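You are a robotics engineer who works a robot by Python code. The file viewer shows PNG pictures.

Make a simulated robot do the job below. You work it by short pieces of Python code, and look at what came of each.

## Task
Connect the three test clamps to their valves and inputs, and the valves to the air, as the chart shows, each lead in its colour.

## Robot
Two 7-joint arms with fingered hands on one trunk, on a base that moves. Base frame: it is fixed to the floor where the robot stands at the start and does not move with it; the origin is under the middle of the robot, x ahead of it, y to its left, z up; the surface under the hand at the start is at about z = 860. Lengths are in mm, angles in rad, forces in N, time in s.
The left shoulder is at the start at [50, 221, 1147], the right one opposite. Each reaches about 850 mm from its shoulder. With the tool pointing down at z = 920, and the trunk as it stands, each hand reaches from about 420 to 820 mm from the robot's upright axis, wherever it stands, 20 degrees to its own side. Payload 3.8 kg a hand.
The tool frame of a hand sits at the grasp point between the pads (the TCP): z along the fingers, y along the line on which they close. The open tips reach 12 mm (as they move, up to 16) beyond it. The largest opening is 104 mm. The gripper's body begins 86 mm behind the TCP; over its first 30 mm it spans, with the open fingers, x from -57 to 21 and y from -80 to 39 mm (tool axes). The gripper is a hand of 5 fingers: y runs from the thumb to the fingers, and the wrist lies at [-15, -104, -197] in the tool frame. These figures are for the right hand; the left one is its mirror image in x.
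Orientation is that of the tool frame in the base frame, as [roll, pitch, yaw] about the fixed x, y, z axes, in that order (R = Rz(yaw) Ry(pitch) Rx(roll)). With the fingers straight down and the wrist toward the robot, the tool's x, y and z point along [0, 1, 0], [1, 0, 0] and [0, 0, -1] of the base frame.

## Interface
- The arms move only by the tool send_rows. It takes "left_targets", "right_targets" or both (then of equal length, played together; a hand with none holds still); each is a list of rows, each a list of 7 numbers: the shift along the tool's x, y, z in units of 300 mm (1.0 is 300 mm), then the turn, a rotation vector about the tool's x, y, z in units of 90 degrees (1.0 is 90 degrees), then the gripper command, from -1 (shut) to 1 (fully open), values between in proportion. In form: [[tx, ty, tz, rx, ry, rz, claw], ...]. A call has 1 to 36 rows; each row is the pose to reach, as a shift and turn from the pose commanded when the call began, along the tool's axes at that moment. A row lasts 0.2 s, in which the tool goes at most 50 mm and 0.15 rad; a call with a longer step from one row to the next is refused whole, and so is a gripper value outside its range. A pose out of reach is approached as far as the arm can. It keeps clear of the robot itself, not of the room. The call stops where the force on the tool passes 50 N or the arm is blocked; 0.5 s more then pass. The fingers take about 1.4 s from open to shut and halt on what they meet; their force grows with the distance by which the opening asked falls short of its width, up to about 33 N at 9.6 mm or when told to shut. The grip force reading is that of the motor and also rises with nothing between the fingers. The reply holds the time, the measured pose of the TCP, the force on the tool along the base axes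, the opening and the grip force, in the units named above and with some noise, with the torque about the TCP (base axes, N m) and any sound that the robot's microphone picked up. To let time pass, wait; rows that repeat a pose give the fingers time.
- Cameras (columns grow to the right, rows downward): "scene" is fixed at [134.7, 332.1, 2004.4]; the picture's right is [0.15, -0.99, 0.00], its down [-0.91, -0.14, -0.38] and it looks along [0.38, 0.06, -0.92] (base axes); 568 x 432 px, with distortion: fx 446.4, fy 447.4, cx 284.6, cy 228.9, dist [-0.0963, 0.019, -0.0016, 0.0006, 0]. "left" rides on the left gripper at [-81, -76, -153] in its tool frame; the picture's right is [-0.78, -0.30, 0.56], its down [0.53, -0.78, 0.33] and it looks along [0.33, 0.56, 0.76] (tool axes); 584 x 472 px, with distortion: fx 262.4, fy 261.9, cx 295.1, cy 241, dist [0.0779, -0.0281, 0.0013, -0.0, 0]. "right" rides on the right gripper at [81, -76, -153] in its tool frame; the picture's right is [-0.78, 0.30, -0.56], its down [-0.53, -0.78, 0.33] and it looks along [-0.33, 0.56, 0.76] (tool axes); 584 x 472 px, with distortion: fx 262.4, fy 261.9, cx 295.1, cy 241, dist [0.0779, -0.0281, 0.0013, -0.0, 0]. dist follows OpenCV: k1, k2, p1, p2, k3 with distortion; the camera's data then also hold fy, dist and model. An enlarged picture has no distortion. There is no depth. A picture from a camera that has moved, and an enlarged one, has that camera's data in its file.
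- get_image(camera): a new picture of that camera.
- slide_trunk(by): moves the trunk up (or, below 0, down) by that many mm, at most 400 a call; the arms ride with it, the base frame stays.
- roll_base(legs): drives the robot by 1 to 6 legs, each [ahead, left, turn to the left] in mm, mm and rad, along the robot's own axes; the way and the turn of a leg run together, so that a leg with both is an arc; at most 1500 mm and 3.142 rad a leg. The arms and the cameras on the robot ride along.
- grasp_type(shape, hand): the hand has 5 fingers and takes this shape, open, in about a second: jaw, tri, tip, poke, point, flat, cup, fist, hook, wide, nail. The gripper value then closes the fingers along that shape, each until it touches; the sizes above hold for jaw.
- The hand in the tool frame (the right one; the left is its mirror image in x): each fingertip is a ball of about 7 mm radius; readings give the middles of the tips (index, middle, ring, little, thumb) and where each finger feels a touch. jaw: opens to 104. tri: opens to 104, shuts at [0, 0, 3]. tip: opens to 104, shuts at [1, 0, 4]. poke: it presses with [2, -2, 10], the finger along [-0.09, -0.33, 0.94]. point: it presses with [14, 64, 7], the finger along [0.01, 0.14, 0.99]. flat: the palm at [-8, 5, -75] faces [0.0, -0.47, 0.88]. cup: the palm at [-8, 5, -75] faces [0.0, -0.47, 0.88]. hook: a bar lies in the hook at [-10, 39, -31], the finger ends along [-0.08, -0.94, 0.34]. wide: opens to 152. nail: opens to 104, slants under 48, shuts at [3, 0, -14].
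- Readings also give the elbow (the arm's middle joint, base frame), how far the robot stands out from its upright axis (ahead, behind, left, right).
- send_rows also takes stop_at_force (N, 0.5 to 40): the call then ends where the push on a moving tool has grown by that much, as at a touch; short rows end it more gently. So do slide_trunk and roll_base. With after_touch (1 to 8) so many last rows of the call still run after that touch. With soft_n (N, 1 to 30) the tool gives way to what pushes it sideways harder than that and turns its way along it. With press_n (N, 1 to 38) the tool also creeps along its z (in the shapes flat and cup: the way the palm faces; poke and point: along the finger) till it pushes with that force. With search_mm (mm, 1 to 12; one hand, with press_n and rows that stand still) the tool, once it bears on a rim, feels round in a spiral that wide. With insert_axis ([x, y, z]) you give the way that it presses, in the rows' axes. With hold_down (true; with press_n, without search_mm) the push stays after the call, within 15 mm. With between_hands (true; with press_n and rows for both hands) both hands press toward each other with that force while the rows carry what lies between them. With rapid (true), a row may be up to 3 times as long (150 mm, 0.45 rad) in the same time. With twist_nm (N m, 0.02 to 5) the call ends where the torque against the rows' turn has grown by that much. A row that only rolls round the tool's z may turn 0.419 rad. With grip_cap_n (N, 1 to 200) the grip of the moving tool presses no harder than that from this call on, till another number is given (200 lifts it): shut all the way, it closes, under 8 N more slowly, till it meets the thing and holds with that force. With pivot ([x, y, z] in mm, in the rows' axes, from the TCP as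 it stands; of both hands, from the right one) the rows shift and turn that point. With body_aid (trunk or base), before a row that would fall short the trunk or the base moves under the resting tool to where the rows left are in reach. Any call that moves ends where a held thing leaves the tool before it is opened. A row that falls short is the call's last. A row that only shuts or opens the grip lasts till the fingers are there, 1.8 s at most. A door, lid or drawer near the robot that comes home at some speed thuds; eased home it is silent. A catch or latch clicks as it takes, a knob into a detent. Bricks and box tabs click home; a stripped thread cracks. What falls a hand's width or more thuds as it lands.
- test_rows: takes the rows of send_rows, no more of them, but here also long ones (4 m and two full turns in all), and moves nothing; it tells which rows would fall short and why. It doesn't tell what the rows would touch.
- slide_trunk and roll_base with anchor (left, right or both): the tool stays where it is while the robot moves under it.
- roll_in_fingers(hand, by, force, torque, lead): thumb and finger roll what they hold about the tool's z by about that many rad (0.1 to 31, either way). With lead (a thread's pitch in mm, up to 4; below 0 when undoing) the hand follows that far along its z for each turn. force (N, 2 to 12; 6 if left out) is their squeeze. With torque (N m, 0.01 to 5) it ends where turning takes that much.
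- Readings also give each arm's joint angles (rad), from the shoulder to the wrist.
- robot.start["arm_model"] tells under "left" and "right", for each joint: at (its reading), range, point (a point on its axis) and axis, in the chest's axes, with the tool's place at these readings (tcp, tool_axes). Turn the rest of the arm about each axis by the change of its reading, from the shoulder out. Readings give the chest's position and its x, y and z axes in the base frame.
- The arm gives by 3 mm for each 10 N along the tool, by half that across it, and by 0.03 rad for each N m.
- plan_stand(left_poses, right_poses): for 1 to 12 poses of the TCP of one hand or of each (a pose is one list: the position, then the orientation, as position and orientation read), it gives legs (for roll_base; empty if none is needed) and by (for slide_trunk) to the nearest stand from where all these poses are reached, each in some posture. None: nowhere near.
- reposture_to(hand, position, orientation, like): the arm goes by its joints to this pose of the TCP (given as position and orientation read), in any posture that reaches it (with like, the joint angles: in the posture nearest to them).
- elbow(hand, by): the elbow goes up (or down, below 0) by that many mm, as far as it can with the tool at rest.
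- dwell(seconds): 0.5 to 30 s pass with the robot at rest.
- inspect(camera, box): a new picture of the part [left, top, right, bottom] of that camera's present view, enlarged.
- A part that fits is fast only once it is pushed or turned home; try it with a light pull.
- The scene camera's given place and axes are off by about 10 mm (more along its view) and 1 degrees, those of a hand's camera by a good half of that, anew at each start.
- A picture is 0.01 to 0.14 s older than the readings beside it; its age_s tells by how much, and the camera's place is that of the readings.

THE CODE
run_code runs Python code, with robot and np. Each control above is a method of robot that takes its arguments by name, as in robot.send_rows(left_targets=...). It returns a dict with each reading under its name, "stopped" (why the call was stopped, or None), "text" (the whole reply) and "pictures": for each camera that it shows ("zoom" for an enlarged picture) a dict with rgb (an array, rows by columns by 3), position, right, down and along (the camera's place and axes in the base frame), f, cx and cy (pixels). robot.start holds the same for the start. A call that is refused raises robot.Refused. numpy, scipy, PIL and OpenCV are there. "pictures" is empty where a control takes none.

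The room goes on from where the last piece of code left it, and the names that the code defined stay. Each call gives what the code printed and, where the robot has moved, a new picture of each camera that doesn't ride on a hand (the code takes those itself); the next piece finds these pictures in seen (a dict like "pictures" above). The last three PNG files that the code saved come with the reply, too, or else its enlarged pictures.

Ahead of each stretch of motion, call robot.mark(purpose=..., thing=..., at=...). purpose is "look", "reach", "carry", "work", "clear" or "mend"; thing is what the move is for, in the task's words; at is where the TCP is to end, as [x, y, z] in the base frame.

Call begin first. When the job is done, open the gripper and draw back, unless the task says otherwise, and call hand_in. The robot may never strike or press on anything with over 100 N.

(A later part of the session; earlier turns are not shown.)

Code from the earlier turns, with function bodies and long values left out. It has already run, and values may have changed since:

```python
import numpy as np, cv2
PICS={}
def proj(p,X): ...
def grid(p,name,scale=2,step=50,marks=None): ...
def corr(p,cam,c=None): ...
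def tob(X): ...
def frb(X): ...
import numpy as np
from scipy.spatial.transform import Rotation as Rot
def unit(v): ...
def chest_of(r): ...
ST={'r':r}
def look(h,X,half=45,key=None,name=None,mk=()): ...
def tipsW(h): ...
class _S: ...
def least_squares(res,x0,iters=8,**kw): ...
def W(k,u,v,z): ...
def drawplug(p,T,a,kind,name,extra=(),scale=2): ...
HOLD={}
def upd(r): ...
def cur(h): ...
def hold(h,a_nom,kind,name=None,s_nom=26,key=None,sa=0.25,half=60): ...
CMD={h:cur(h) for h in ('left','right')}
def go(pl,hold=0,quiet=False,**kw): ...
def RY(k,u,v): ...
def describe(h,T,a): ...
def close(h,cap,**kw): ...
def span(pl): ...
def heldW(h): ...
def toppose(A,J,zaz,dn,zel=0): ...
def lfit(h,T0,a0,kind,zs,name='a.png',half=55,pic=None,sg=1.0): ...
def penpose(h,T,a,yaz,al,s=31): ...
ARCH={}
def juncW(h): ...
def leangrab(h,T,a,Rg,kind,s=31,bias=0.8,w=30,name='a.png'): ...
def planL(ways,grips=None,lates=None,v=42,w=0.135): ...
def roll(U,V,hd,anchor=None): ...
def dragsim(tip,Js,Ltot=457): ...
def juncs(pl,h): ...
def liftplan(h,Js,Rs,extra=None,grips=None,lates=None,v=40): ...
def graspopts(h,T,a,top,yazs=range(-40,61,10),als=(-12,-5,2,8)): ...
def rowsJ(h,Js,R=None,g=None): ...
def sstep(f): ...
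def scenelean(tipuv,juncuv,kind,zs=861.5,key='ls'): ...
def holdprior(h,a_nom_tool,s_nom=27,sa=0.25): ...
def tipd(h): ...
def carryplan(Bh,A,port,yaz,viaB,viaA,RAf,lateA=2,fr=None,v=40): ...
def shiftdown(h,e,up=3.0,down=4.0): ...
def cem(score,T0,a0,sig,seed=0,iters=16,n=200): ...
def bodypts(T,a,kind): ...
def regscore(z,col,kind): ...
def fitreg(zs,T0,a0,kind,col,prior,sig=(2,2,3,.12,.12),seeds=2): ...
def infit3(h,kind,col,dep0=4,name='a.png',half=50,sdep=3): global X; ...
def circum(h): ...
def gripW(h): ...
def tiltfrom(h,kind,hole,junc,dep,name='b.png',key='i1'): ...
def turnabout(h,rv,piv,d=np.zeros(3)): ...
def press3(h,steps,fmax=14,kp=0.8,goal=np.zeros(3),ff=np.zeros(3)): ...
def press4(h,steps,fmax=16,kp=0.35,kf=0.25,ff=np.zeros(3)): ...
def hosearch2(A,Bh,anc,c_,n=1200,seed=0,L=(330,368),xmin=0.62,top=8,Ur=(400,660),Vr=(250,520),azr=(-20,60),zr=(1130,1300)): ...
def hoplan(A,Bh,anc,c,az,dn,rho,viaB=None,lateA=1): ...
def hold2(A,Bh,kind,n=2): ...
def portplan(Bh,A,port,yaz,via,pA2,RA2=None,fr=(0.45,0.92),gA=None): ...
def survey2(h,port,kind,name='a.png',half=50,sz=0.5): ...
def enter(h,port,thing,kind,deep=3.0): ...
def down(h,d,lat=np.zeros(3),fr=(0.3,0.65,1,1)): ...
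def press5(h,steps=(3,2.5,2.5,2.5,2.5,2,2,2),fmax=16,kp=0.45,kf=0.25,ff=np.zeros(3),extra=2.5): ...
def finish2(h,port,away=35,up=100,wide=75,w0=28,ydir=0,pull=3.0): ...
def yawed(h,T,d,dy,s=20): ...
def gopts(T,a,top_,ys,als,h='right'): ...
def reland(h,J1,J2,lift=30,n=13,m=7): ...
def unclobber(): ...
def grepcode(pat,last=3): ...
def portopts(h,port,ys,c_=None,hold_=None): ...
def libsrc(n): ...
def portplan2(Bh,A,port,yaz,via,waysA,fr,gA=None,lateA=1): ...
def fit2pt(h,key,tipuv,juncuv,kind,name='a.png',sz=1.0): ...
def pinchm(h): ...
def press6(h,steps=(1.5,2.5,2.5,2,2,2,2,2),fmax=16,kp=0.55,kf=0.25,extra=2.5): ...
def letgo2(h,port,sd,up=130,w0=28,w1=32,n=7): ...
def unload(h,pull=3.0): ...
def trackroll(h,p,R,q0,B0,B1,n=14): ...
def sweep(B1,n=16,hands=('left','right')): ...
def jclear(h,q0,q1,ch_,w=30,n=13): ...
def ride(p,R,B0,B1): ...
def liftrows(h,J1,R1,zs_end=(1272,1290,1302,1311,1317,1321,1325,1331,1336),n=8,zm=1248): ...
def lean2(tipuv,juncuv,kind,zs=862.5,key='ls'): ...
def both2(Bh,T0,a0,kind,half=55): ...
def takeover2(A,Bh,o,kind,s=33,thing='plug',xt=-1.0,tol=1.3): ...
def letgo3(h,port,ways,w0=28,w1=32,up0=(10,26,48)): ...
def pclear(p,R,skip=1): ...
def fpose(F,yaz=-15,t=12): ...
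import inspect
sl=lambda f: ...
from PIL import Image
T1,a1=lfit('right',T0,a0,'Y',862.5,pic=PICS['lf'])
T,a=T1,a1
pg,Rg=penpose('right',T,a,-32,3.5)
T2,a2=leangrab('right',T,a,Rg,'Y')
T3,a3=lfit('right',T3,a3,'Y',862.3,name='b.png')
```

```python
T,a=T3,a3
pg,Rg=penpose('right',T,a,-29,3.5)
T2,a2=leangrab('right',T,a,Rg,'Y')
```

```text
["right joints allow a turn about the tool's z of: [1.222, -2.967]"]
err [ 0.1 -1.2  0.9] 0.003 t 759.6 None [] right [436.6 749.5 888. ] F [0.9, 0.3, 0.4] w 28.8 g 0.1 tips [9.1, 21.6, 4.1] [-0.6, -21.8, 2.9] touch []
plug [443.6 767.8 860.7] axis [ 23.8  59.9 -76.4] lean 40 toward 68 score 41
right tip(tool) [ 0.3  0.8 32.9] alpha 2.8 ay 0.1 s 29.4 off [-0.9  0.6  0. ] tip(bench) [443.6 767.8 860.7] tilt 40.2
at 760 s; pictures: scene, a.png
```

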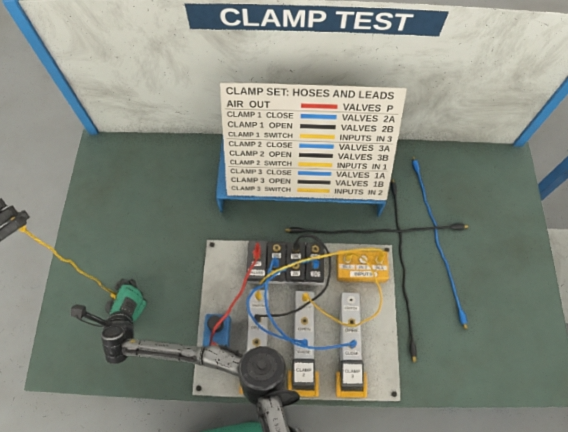

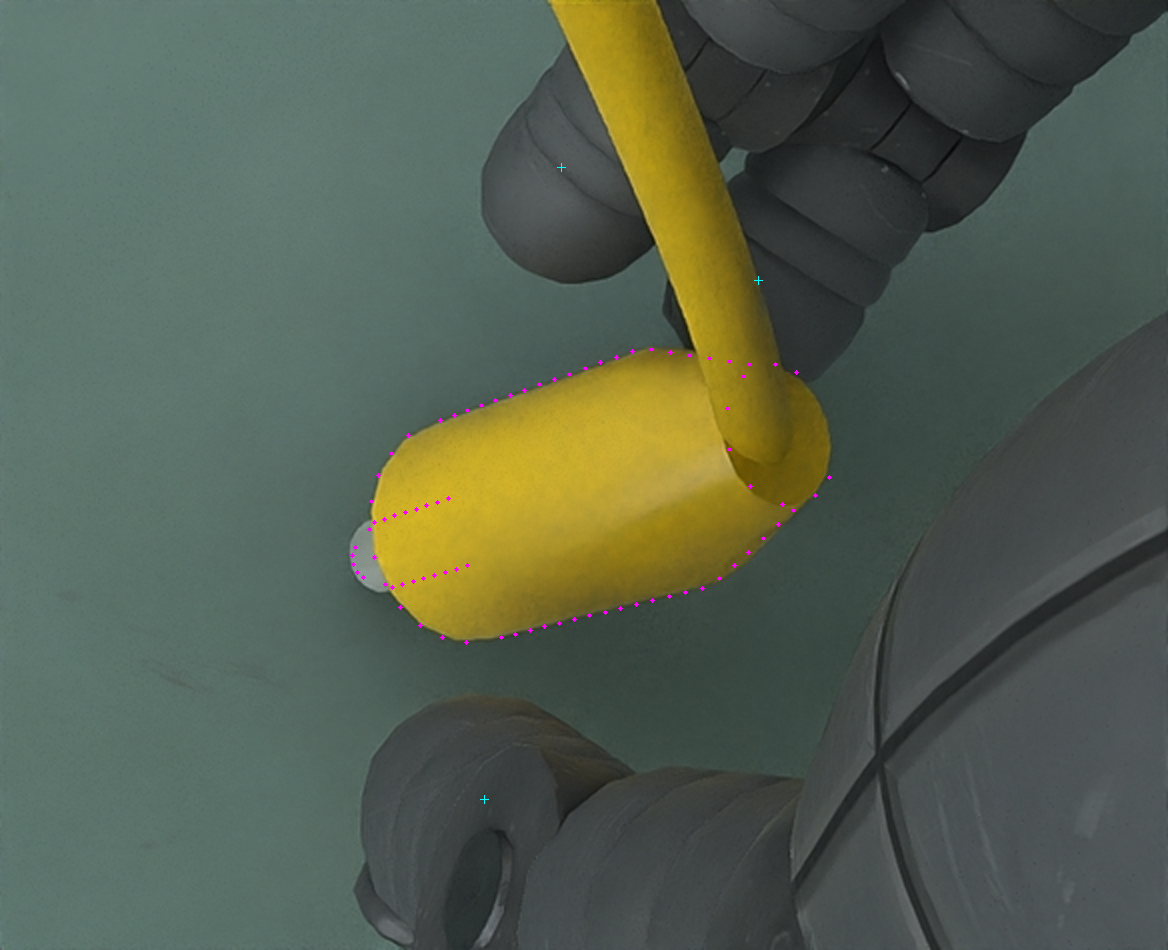

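```python
r=close('right',18)
if ST['r']['right_grip force']<9 if 'right_grip force' in ST['r'] else False: r=close('right',18)
print([k for k in ST['r'].keys()])
hold('right',cur('right')[1].T@a2,'Y','a.png',s_nom=30)
```

```text
t 760.9 None [] right [436.9 749.3 888.2] F [0.4, 0.2, 0.4] w 7.0 g 12.4 tips [9.4, 6.9, 3.8] [0.3, -12.5, 2.8] touch [[5.1, 4.2, 4.5], [-6.0, 5.7, 3.6], [-0.4, -8.7, 2.8]]
['stopped', 'text', 'time', 'left_position', 'left_orientation', 'left_ft_force', 'left_mean force', 'left_ft_torque', 'left_width', 'left_grip_force', 'left_shape', 'left_fingertips', 'left_touch', 'left_joint angles', 'left_elbow', 'right_position', 'right_orientation', 'right_ft_force', 'right_mean force', 'right_ft_torque', 'right_width', 'right_grip_force', 'right_shape', 'right_fingertips', 'right_touch', 'right_joint angles', 'right_elbow', "right joints allow a turn about the tool's z of", 'trunk travel left (down, up)', 'robot x, y, heading', 'stands out', 'chest position', 'chest axes', 'pictures']
score 22 right tip(tool) [ 0.1 -1.5 32.1] alpha 3.6 ay 0.4 s 28.7 off [-2.   0.5  0.1] tip(bench) [441.7 768.1 861.5] tilt 40.9
at 761 s; pictures: scene, a.png
```

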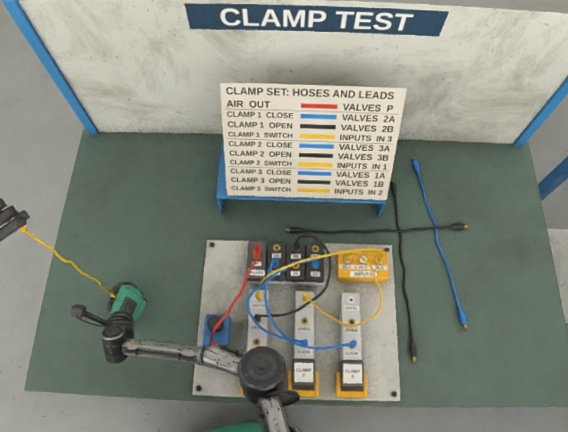

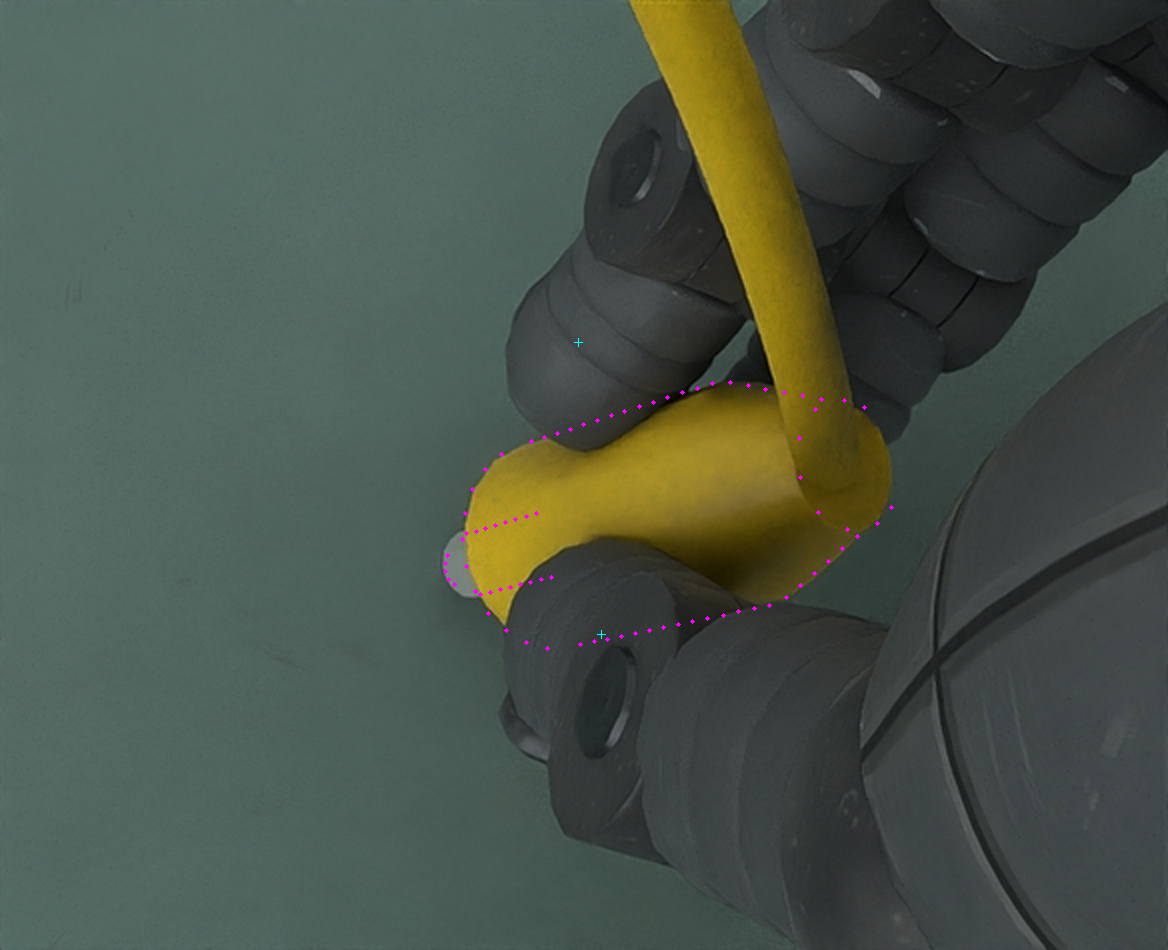

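```python
ch=chest_of(ST['r'])
portopts('right','C3S',[-10,5,20,35,50,65],ch,HOLD['right'])
portopts('right','IN2',[5,20,35,50,65],ch,HOLD['right'])
z=look('scene',frb([490,150,950]),70,'s1')
im=z['rgb'].copy(); im=cv2.resize(im,None,fx=2,fy=2,interpolation=cv2.INTER_CUBIC)
for k in ARCH:
    for u,v in proj(corr(z,'scene'),ARCH[k]): cv2.circle(im,(int(u*2),int(v*2)),1,(255,0,255),-1)
Image.fromarray(im).save('a.png')
for k in ('Y1','Y2','K1','B2'): print(k,[tob(p).round().astype(int).tolist() for p in ARCH[k][::len(ARCH[k])//12]])
```

```text
C3S -10 [(0.5, {'Y1': 10}, 149, (37.7, 'clamp')), (0.5, {'Y1': 2}, 122, (11.0, 'clamp'))]
C3S 5 [(0.53, {'Y1': 10}, 144, (37.6, 'clamp')), (0.54, {'Y1': 4}, 122, (10.6, 'clamp'))]
C3S 20 [(0.59, {'Y1': 10}, 148, (37.5, 'clamp')), (0.6, {'Y1': 5}, 126, (10.5, 'clamp'))]
C3S 35 [(0.69, {'Y1': 13}, 163, (37.5, 'clamp')), (0.69, {'Y1': 9}, 136, (10.5, 'clamp'))]
C3S 50 [(0.8, {'Y1': 17}, 166, (37.5, 'clamp')), (0.8, {'Y1': 16}, 143, (10.6, 'clamp'))]
C3S 65 [(0.84, {'Y1': 22}, 165, (37.6, 'clamp')), (0.87, {'Y1': 13}, 144, (10.7, 'clamp'))]
IN2 5 [(1.03, {'Y1': -8, 'Y2': 1}, 137, (38.7, 'in')), (1.06, {'Y1': -12, 'Y2': -4}, 115, (11.8, 'in'))]
IN2 20 [(1.02, {'Y1': -2, 'Y2': 3}, 137, (38.6, 'in')), (1.02, {'Y1': -6, 'Y2': -4}, 111, (11.6, 'in'))]
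IN2 35 [(0.9, {'Y1': 7, 'Y2': 5}, 130, (38.6, 'in')), (0.89, {'Y1': 4, 'Y2': -1}, 105, (11.6, 'in'))]
IN2 50 [(0.73, {'Y1': 5, 'Y2': 8}, 127, (38.6, 'in')), (0.72, {'Y1': 3, 'Y2': 0}, 103, (11.6, 'in'))]
IN2 65 [(0.5, {'Y1': -1, 'Y2': 3}, 123, (38.6, 'in')), (0.49, {'Y1': -6, 'Y2': 0}, 100, (11.6, 'in'))]
Y1 [[439, 260, 957], [407, 224, 934], [387, 187, 925], [378, 153, 927], [378, 125, 936], [387, 104, 951], [403, 91, 968], [424, 86, 984], [449, 89, 997], [475, 99, 1006], [500, 113, 1007], [522, 130, 1001], [538, 144, 984], [546, 152, 956]]
Y2 [[439, 375, 957], [452, 369, 995], [464, 353, 1020], [476, 328, 1035], [487, 299, 1042], [497, 266, 1045], [507, 232, 1044], [516, 199, 1040], [524, 167, 1035], [532, 138, 1028], [538, 113, 1018], [543, 93, 1004], [545, 78, 985], [546, 68, 956]]
K1 [[384, 376, 957], [391, 333, 933], [404, 294, 920], [422, 259, 915], [443, 232, 920], [465, 212, 931], [488, 202, 947], [511, 201, 966], [531, 208, 985], [549, 221, 1001], [562, 238, 1011], [571, 257, 1010], [573, 274, 996], [568, 285, 963]]
B2 [[328, 146, 957], [326, 197, 966], [332, 239, 983], [345, 273, 1002], [363, 300, 1022], [384, 319, 1039], [408, 332, 1051], [431, 339, 1057], [454, 342, 1057], [475, 341, 1049], [493, 338, 1034], [508, 335, 1014], [518, 334, 989], [523, 335, 963]]
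at 761 s; pictures: a.png
```

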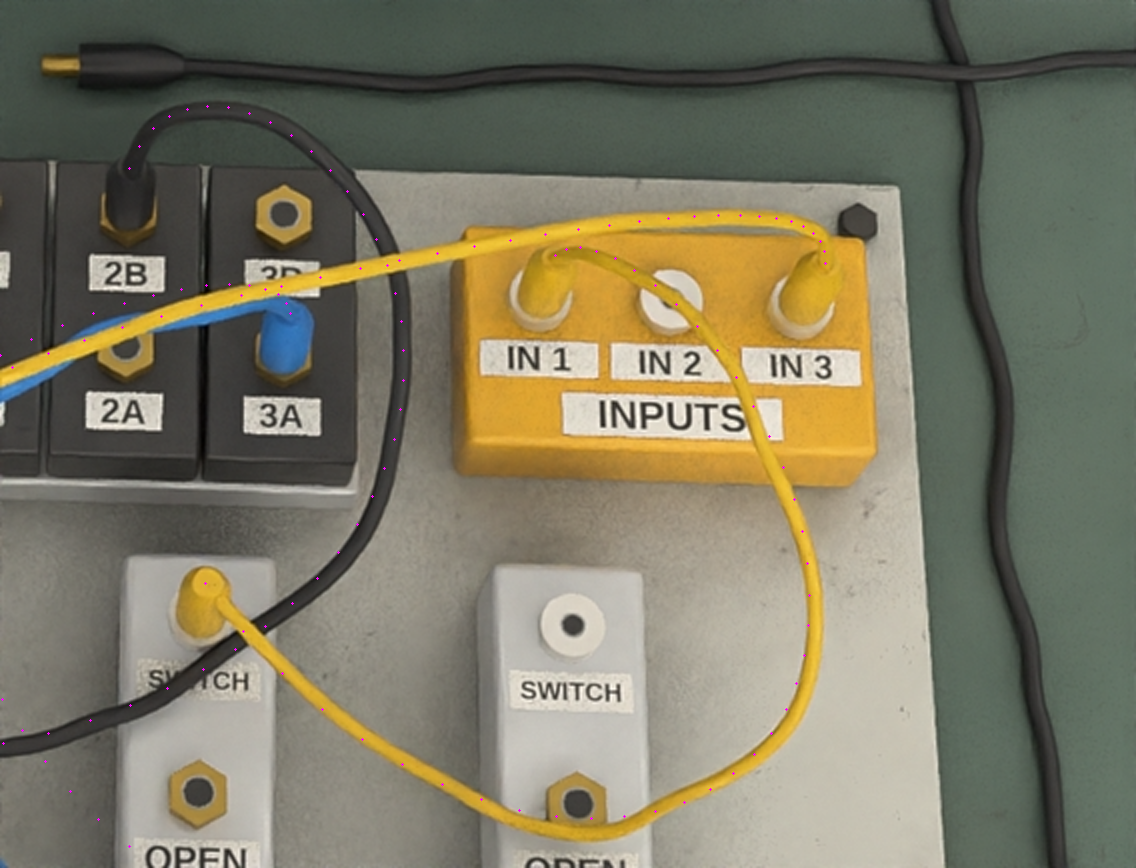

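```python
RLf=toppose('left',[0,0,0],-25,-58,-38)[1]
viaB=[[432,735,960],[415,610,1110],[385,440,1170],[405,240,1135],[430,160,1050]]
viaA=[[440,770,1350],[415,670,1390],[410,500,1375],[420,370,1275]]
pl,pH=carryplan('right','left','C3S',50,viaB,viaA,RLf)
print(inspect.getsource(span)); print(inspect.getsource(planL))
print([tob(p).round().astype(int).tolist() for p in pl['right'][0]])
```

```text
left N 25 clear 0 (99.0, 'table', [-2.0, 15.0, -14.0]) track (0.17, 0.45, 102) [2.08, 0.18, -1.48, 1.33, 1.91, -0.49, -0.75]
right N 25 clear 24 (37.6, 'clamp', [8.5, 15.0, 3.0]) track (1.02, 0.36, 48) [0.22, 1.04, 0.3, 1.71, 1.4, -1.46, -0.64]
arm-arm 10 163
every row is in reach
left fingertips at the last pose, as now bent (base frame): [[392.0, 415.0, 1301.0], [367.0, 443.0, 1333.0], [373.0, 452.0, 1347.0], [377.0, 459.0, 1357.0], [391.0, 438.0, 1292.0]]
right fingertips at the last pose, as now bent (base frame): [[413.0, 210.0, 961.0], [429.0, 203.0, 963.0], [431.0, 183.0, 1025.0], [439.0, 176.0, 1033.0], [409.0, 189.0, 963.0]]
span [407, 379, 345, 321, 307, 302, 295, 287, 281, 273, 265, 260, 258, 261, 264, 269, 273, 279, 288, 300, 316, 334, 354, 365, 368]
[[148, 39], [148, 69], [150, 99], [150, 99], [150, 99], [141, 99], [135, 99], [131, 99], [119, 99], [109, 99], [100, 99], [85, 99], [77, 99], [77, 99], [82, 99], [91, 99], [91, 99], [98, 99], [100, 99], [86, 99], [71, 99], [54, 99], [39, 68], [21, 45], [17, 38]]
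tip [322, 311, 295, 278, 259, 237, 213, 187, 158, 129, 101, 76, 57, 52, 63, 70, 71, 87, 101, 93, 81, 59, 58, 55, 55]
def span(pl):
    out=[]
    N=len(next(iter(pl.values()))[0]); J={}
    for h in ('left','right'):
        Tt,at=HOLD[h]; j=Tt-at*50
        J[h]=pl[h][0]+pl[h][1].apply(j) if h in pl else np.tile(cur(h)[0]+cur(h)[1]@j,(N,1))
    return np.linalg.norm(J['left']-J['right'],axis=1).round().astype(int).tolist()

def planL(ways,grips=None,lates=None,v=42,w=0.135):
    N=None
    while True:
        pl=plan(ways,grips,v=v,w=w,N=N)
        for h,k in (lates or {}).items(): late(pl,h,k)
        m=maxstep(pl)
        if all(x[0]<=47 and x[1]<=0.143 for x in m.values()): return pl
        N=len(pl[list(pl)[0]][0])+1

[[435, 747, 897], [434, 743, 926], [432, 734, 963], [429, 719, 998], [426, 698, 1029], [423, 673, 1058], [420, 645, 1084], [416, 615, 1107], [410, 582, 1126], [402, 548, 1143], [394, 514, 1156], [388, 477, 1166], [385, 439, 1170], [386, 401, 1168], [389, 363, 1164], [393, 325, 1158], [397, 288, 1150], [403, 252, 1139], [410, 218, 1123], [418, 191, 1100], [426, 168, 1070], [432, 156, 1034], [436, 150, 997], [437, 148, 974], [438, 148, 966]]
at 761 s; pictures: scene
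```

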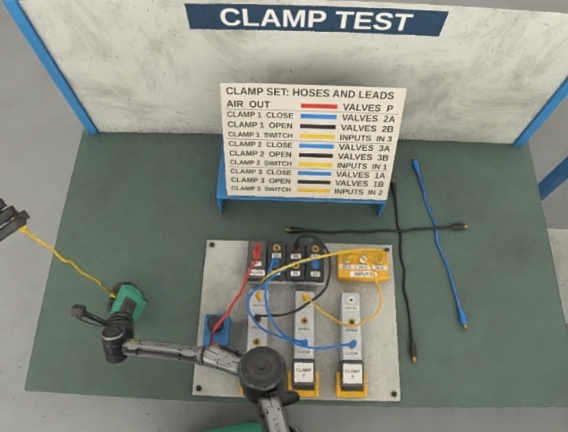

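```python
viaA=[[440,780,1355],[425,720,1395],[410,560,1385],[415,430,1325],[420,358,1262]]
for la in (3,4):
    pl,pH=carryplan('right','left','C3S',50,viaB,viaA,RLf,lateA=la)
```

```text
left N 25 clear 0 (99.0, 'table', [-2.0, 15.0, -14.0]) track (0.23, 0.45, 93) [1.95, 0.14, -1.35, 1.34, 1.69, -0.56, -0.67]
right N 25 clear 24 (37.6, 'clamp', [8.5, 15.0, 3.0]) track (1.02, 0.36, 48) [0.22, 1.04, 0.3, 1.71, 1.4, -1.46, -0.64]
arm-arm 3 166
every row is in reach
left fingertips at the last pose, as now bent (base frame): [[394.0, 403.0, 1288.0], [369.0, 431.0, 1320.0], [374.0, 440.0, 1334.0], [378.0, 447.0, 1344.0], [392.0, 426.0, 1279.0]]
right fingertips at the last pose, as now bent (base frame): [[413.0, 210.0, 961.0], [429.0, 203.0, 963.0], [431.0, 183.0, 1025.0], [439.0, 176.0, 1033.0], [409.0, 189.0, 963.0]]
span [407, 379, 343, 313, 295, 291, 298, 302, 302, 297, 287, 280, 277, 277, 277, 276, 276, 278, 283, 292, 305, 320, 338, 347, 350]
[[148, 39], [148, 69], [150, 99], [150, 99], [150, 99], [141, 99], [135, 99], [131, 99], [119, 99], [109, 99], [100, 99], [85, 99], [77, 99], [77, 99], [82, 99], [91, 99], [91, 99], [98, 99], [100, 99], [86, 99], [71, 99], [54, 99], [39, 68], [21, 45], [17, 38]]
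tip [322, 311, 295, 278, 259, 237, 213, 187, 158, 129, 101, 76, 57, 52, 63, 70, 71, 87, 101, 93, 81, 59, 58, 55, 55]
left N 25 clear 0 (99.0, 'table', [-2.0, 15.0, -14.0]) track (0.24, 0.45, 90) [1.92, 0.13, -1.3, 1.34, 1.64, -0.59, -0.66]
right N 25 clear 24 (37.6, 'clamp', [8.5, 15.0, 3.0]) track (1.02, 0.36, 48) [0.22, 1.04, 0.3, 1.71, 1.4, -1.46, -0.64]
arm-arm 5 155
every row is in reach
left fingertips at the last pose, as now bent (base frame): [[394.0, 403.0, 1288.0], [369.0, 431.0, 1320.0], [374.0, 440.0, 1334.0], [378.0, 447.0, 1344.0], [392.0, 426.0, 1279.0]]
right fingertips at the last pose, as now bent (base frame): [[413.0, 210.0, 961.0], [429.0, 203.0, 963.0], [431.0, 183.0, 1025.0], [439.0, 176.0, 1033.0], [409.0, 189.0, 963.0]]
span [407, 379, 343, 310, 287, 277, 282, 297, 305, 307, 302, 295, 292, 291, 291, 290, 288, 288, 292, 298, 309, 322, 339, 348, 350]
[[148, 39], [148, 69], [150, 99], [150, 99], [150, 99], [141, 99], [135, 99], [131, 99], [119, 99], [109, 99], [100, 99], [85, 99], [77, 99], [77, 99], [82, 99], [91, 99], [91, 99], [98, 99], [100, 99], [86, 99], [71, 99], [54, 99], [39, 68], [21, 45], [17, 38]]
tip [322, 311, 295, 278, 259, 237, 213, 187, 158, 129, 101, 76, 57, 52, 63, 70, 71, 87, 101, 93, 81, 59, 58, 55, 55]
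at 761 s; pictures: scene
```

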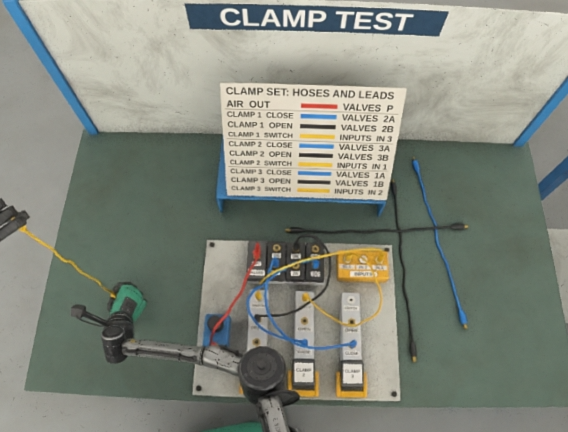

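```python
robot.mark(purpose='carry',thing='yellow lead to CLAMP 3 SWITCH',at=[float(x) for x in pH])
r=go(pl,hold=1)
T,a,X=survey2('right','C3S','Y')
```

```text
["left joints allow a turn about the tool's z of: [1.047, 0.0]", "right joints allow a turn about the tool's z of: [3.316, -2.443]"]
err [ 0.9 -0.1  1. ] 0.004 t 766.7 None [] right [437.9 147.6 965.4] F [0.1, -0.8, 0.3] w 2.0 g 18.6 tips [9.0, 0.1, 1.7] [1.7, -8.0, 1.5] touch [[-9.1, 8.8, 5.1], [-0.2, -4.0, 3.1]]
err [ 1.   2.5 -1.2] 0.007 t 766.7 None [] left [ 453.3  356.6 1277.9] F [0.8, 0.5, -0.2] w 9.4 g 11.8 tips [-4.7, 10.8, -14.0] [-4.4, -14.4, -15.5] touch [[-4.0, 6.6, -13.9], [-4.0, -9.2, -14.7]]
score 17 right tip(tool) [-1.2  3.5 32. ] alpha 1.3 ay 7.0 s 29.8 off [-2.1  1.  -0.1] tip(bench) [441.5 148.4 933.3] tilt 6.8
  socket shift [ 0.2 -1.7 -0. ]  tip-hole [ 3.1  4.9 13.2]  axis [ 10.    6.3 -99.3] hole px [475.1 550.4]
at 767 s; pictures: scene, a.png
```

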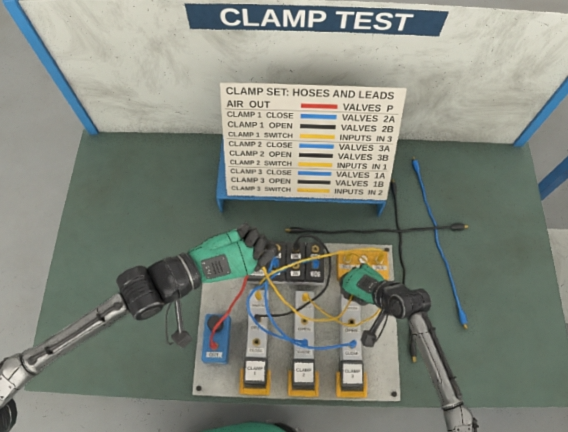

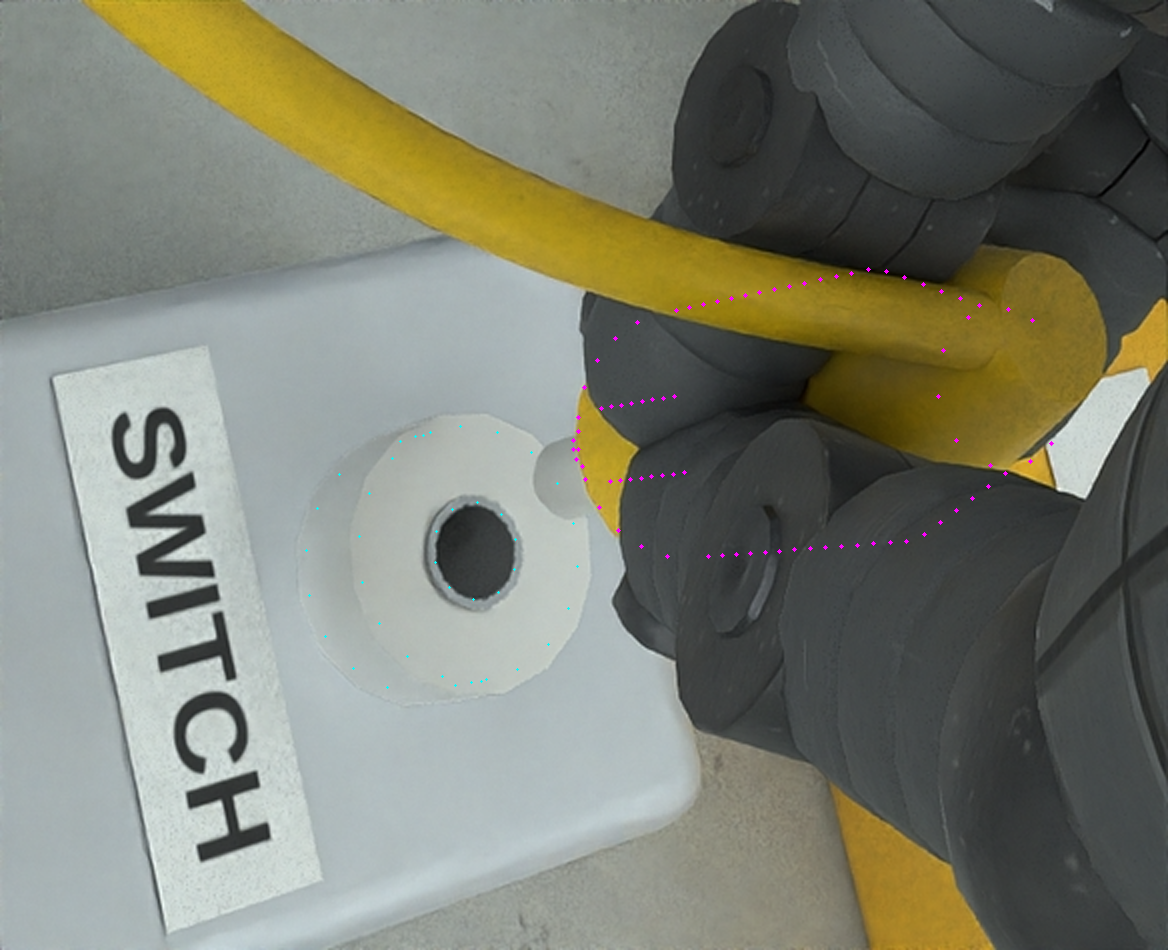

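```python
p,R=cur('right'); tw=tipsW('right'); print(((tw-p)@R).round(1), ST['r']['right_touch'], ST['r']['right_grip_force'])
upd(robot.dwell(seconds=0.5)); p,R=cur('right'); tw=tipsW('right'); print(((tw-p)@R).round(1), ST['r']['right_touch'], ST['r']['right_grip_force'])
z=look('right',p+[0,0,-8],50,'last_right'); grid(z,'a.png')
zl=look('left',p+[0,0,-8],30,'ll'); grid(zl,'b.png')
zs=look('scene',p+[0,0,-8],22,'ls'); grid(zs,'c.png')
```

```text
[[  9.    0.1   1.7]
 [-11.7  11.5   5.1]
 [-24.7  -5.6 -64. ]
 [-37.   -4.8 -70.4]
 [  1.7  -8.    1.5]] [None, [-9.1, 8.8, 5.1], None, None, [-0.2, -4.0, 3.1]] 18.6
[[  9.    0.1   1.7]
 [-11.7  11.5   5.1]
 [-24.7  -5.6 -64. ]
 [-37.   -4.8 -70.4]
 [  1.7  -8.    1.5]] [None, [-9.6, 9.3, 5.1], None, None, [-0.4, -4.1, 3.4]] 18.1
at 767 s; pictures: scene, a.png, b.png, c.png
```

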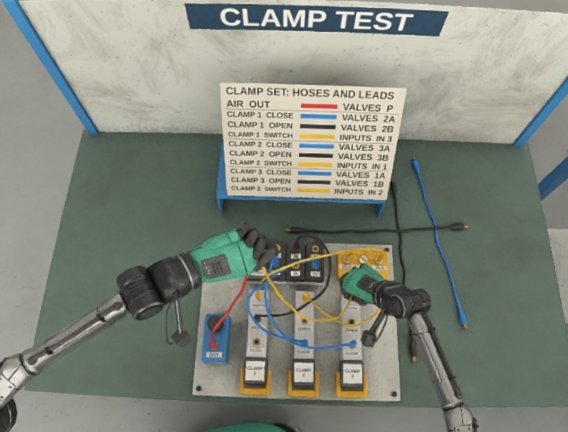

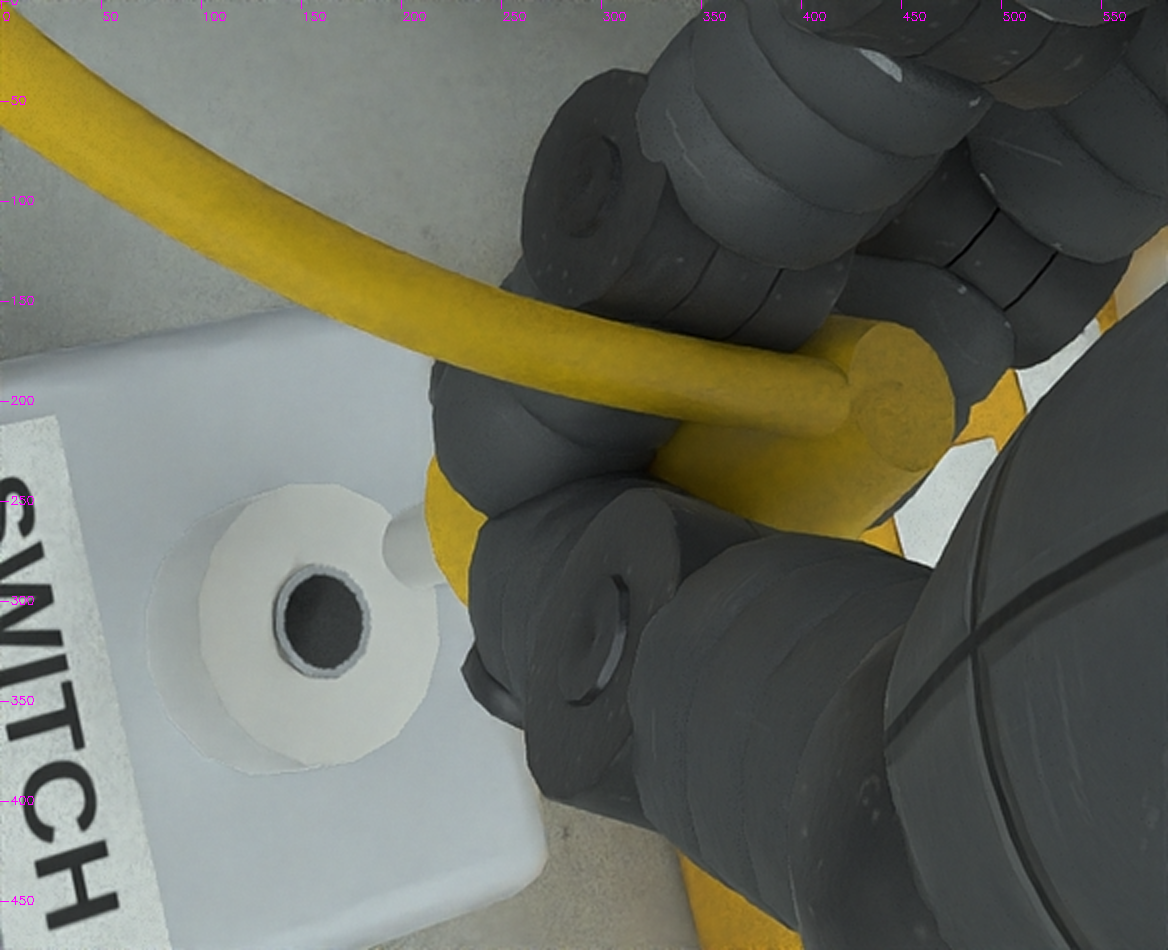

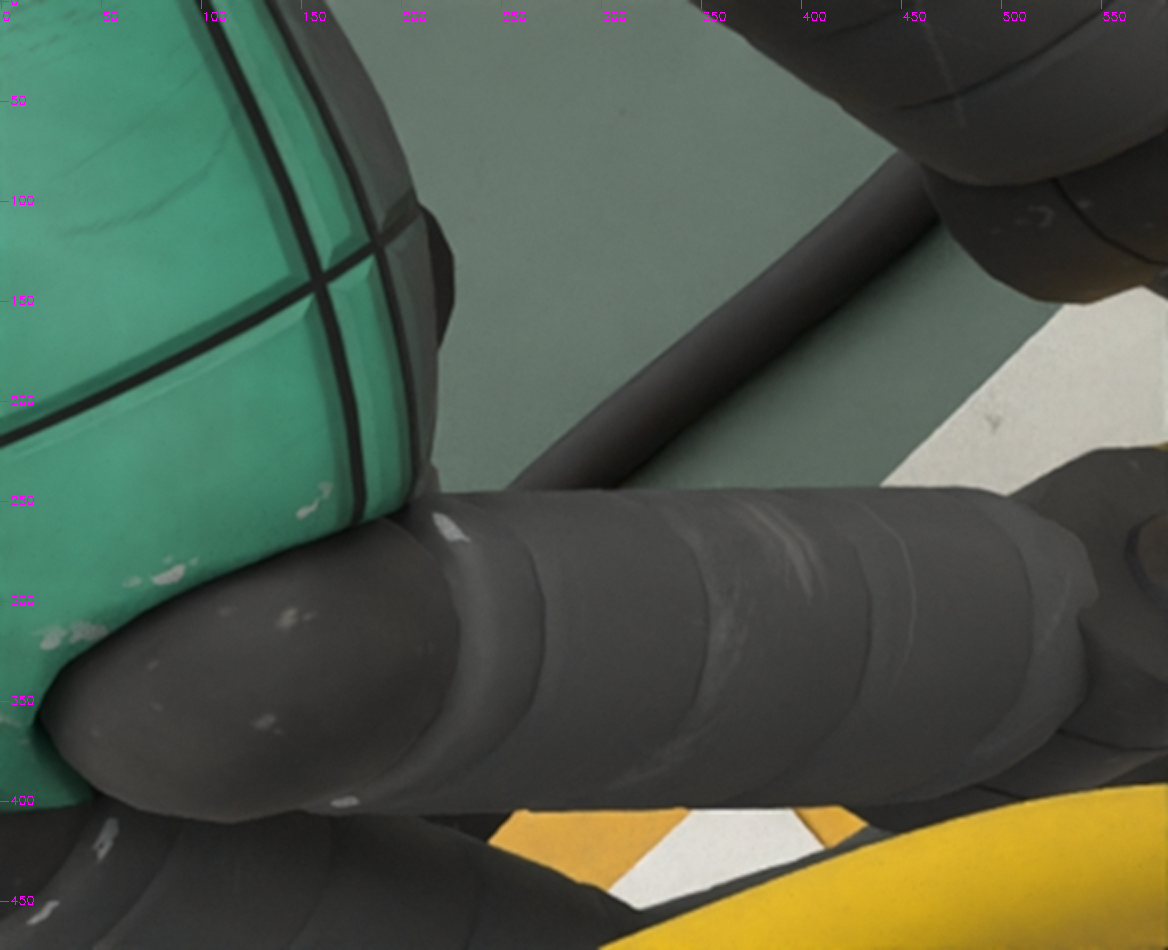

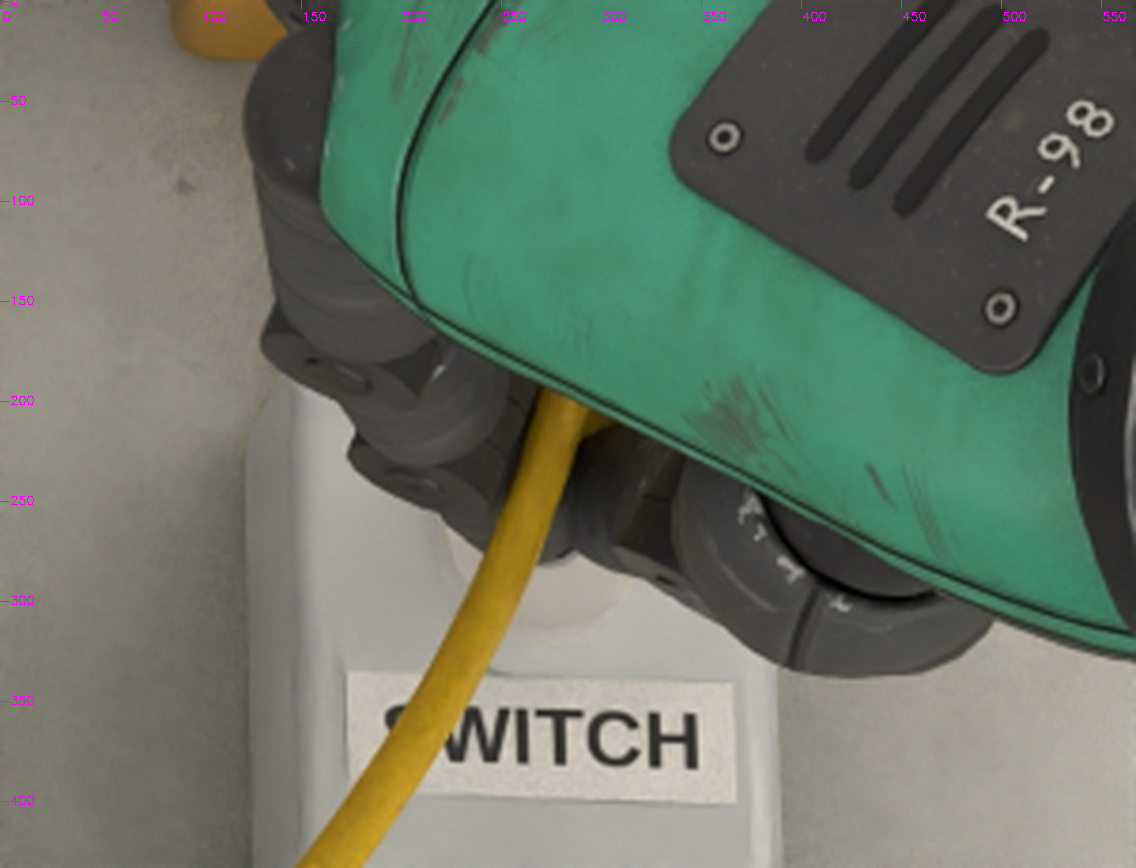

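```python
def touchm(h):
    t=[x for x in ST['r'][h+'_touch'] if x is not None]; return np.mean(t,0)
def pinch2(h,i=1):
    t=np.array(ST['r'][h+'_fingertips']); return (t[i]+t[4])/2
def fit2m(h,key,tipuv,juncuv,kind,m,name='a.png'):
    o,d1=RY(key,*tipuv); _,d2=RY(key,*juncuv); p,R=cur(h); M=p+R@m
    def res(x):
        T=o+d1*x[0]; J=o+d2*x[1]; a=unit(T-J); v=M-T; e=v-a*(v@a)
        return np.r_[(np.linalg.norm(T-J)-50)/0.2,e/0.7]
    Th,ah=heldW(h); s=least_squares(res,np.array([(Th-o)@d1,(Th-ah*50-o)@d2])); x=s.x if hasattr(s,'x') else s; T=o+d1*x[0]; a=unit(T-(o+d2*x[1]))
    HOLD[h]=describe(h,T,a); print('axis',tob(a*100),'s',round((T-M)@a,1),'res',np.round(res(x),1)); drawplug(PICS[key],T,a,kind,name,[M]); return T,a
m=(touchm('right')+pinch2('right'))/2; print(m)
T,a=fit2m('right','last_right',(410,548),(903,396),'Y',m)
X=W('last_right',323,620,X[2]); print(tob(X),tob(T-X))
```

```text
[-5.   2.2  3.8]
right tip(tool) [-1.   1.5 34.9] alpha 5.9 ay -3.0 s 31.9 off [-4.5  4.2  0.7] tip(bench) [440.2 146.8 930.7] tilt 4.2
axis [ -7.1  -2.  -99.7] s 31.3 res [ 0.   0.2 -1.7  0. ]
[438.4 143.5 920.1] [ 1.8  3.3 10.6]
at 767 s; pictures: a.png
```

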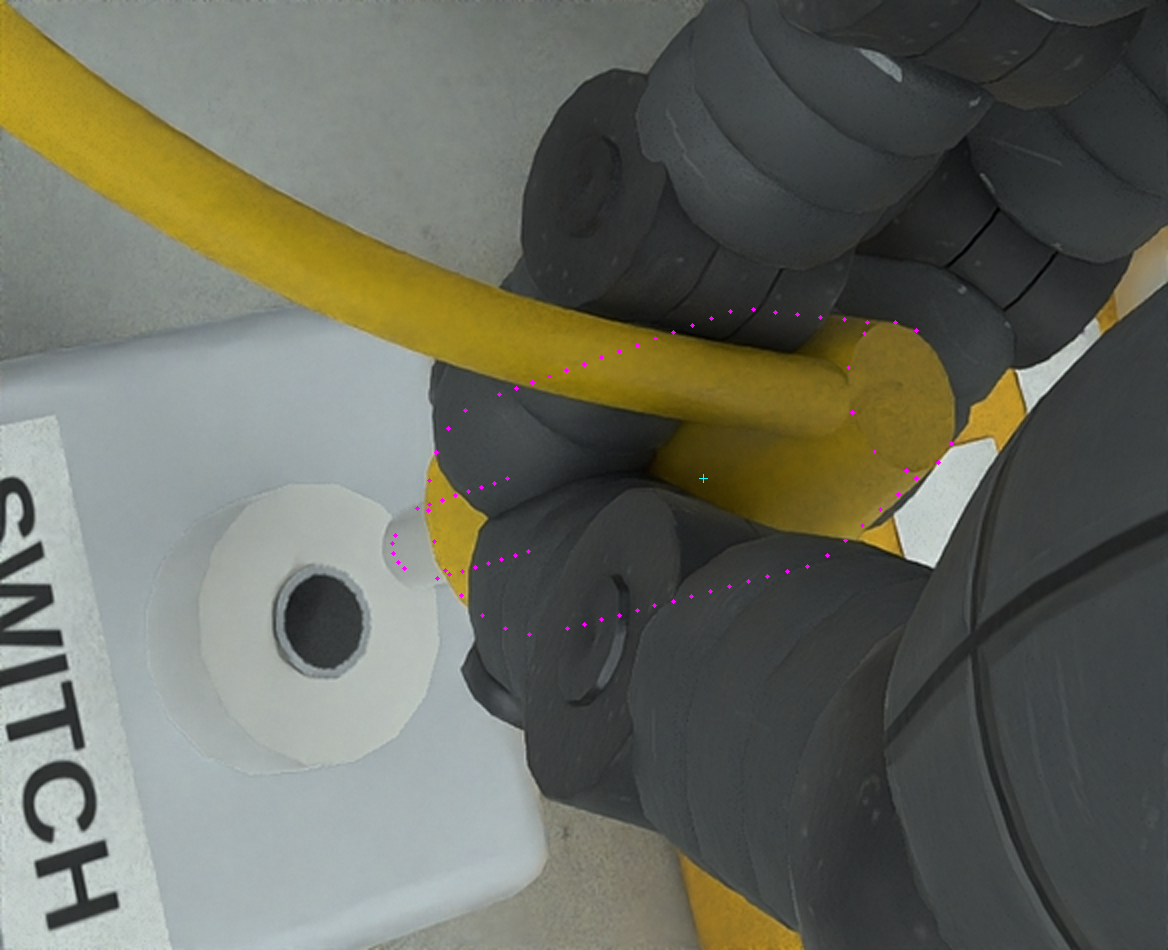

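```python
T,a=fit2m('right','last_right',(403,550),(903,396),'Y',m)
PINF={'left':0,'right':1}
def pinchm(h): t=np.array(ST['r'][h+'_fingertips']); return (t[PINF[h]]+t[4])/2
enter('right','C3S','yellow plug into CLAMP 3 SWITCH','Y')
print(ST['r']['right_fingertips'],ST['r']['right_touch'])
```

```text
right tip(tool) [-0.7  1.2 35. ] alpha 6.5 ay -3.5 s 32.1 off [-4.5  4.2  0.8] tip(bench) [439.7 146.8 930.5] tilt 5.0
axis [ -8.5  -2.  -99.6] s 31.6 res [ 0.   0.2 -1.7  0. ]
tip [0.4 0.4 3.3] F [ 1.1 -0.8 -0.1] g 18.3 None
tip [ 1.2 -0.7 -3.2] F [-0.3  0.5  1.1] grip [ 0.7  0.6 29.2] (array([-2.7,  3.3,  2.8]), np.float64(12.150385406007736))
[[9.0, 0.1, 1.7], [-11.7, 11.5, 5.1], [-24.7, -5.6, -64.0], [-37.0, -4.8, -70.4], [1.7, -8.0, 1.5]] [None, [-9.1, 8.7, 5.2], None, None, [-0.5, -5.1, 2.5]]
at 769 s; pictures: scene, a.png
```

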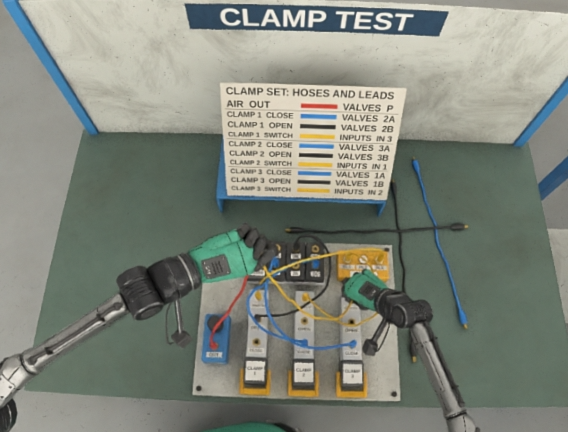

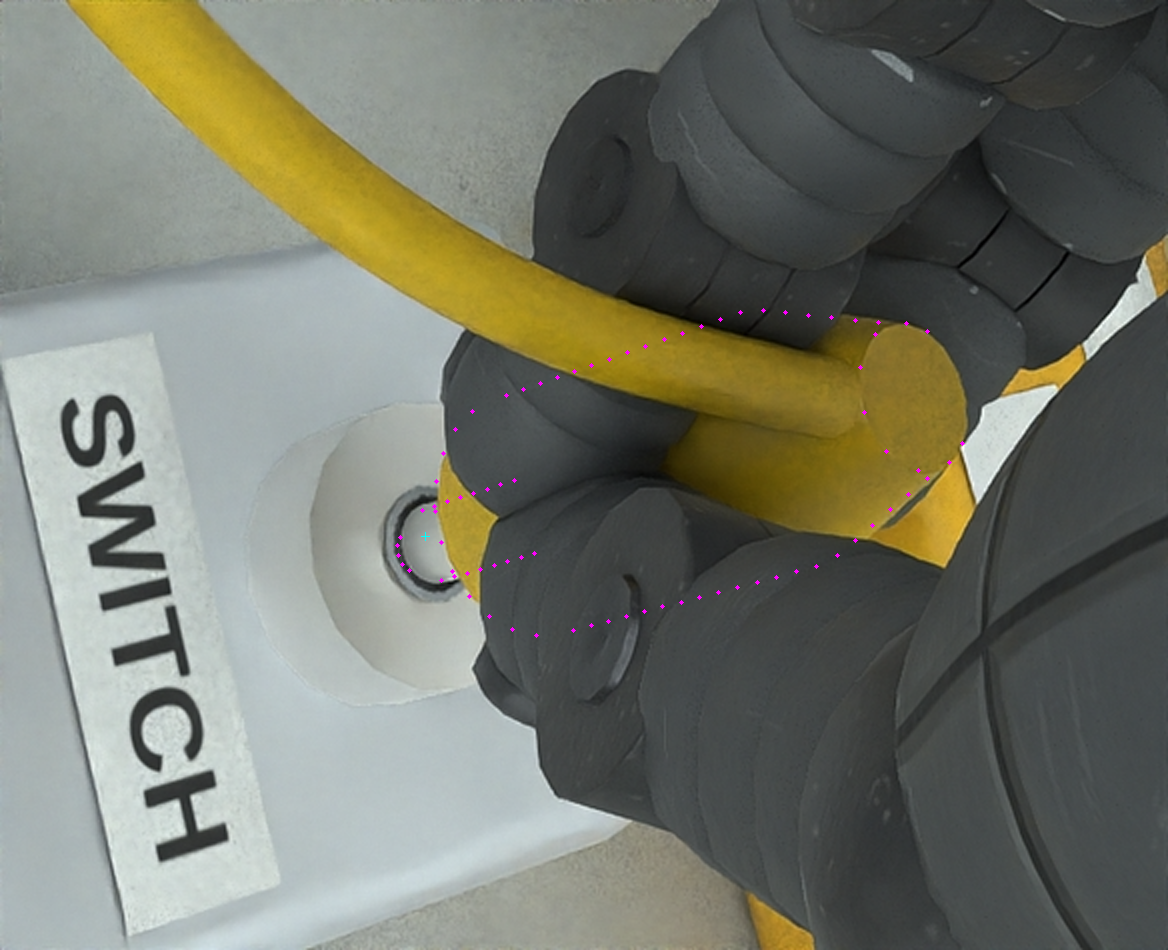

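```python
T_,a_,Xh=tiltfrom('right','Y',(433,543),(913,398),3.0)
p,R=cur('right'); print(tob(p+R@pinchm('right')-Xh), tob(p+R@touchm('right')-Xh))
```

```text
hole [ 0.6 -0.6  0. ] axis [  -2.7    0.  -100. ]
right tip(tool) [-0.   0.8 34.8] alpha 7.0 ay -3.7 s 31.9 off [-4.1  3.9  0.8] tip(bench) [438.8 142.9 917.1] tilt 1.6
[ 0.9 -1.5 28.8] [ 0.9 -1.4 28.3]
at 769 s; pictures: b.png
```

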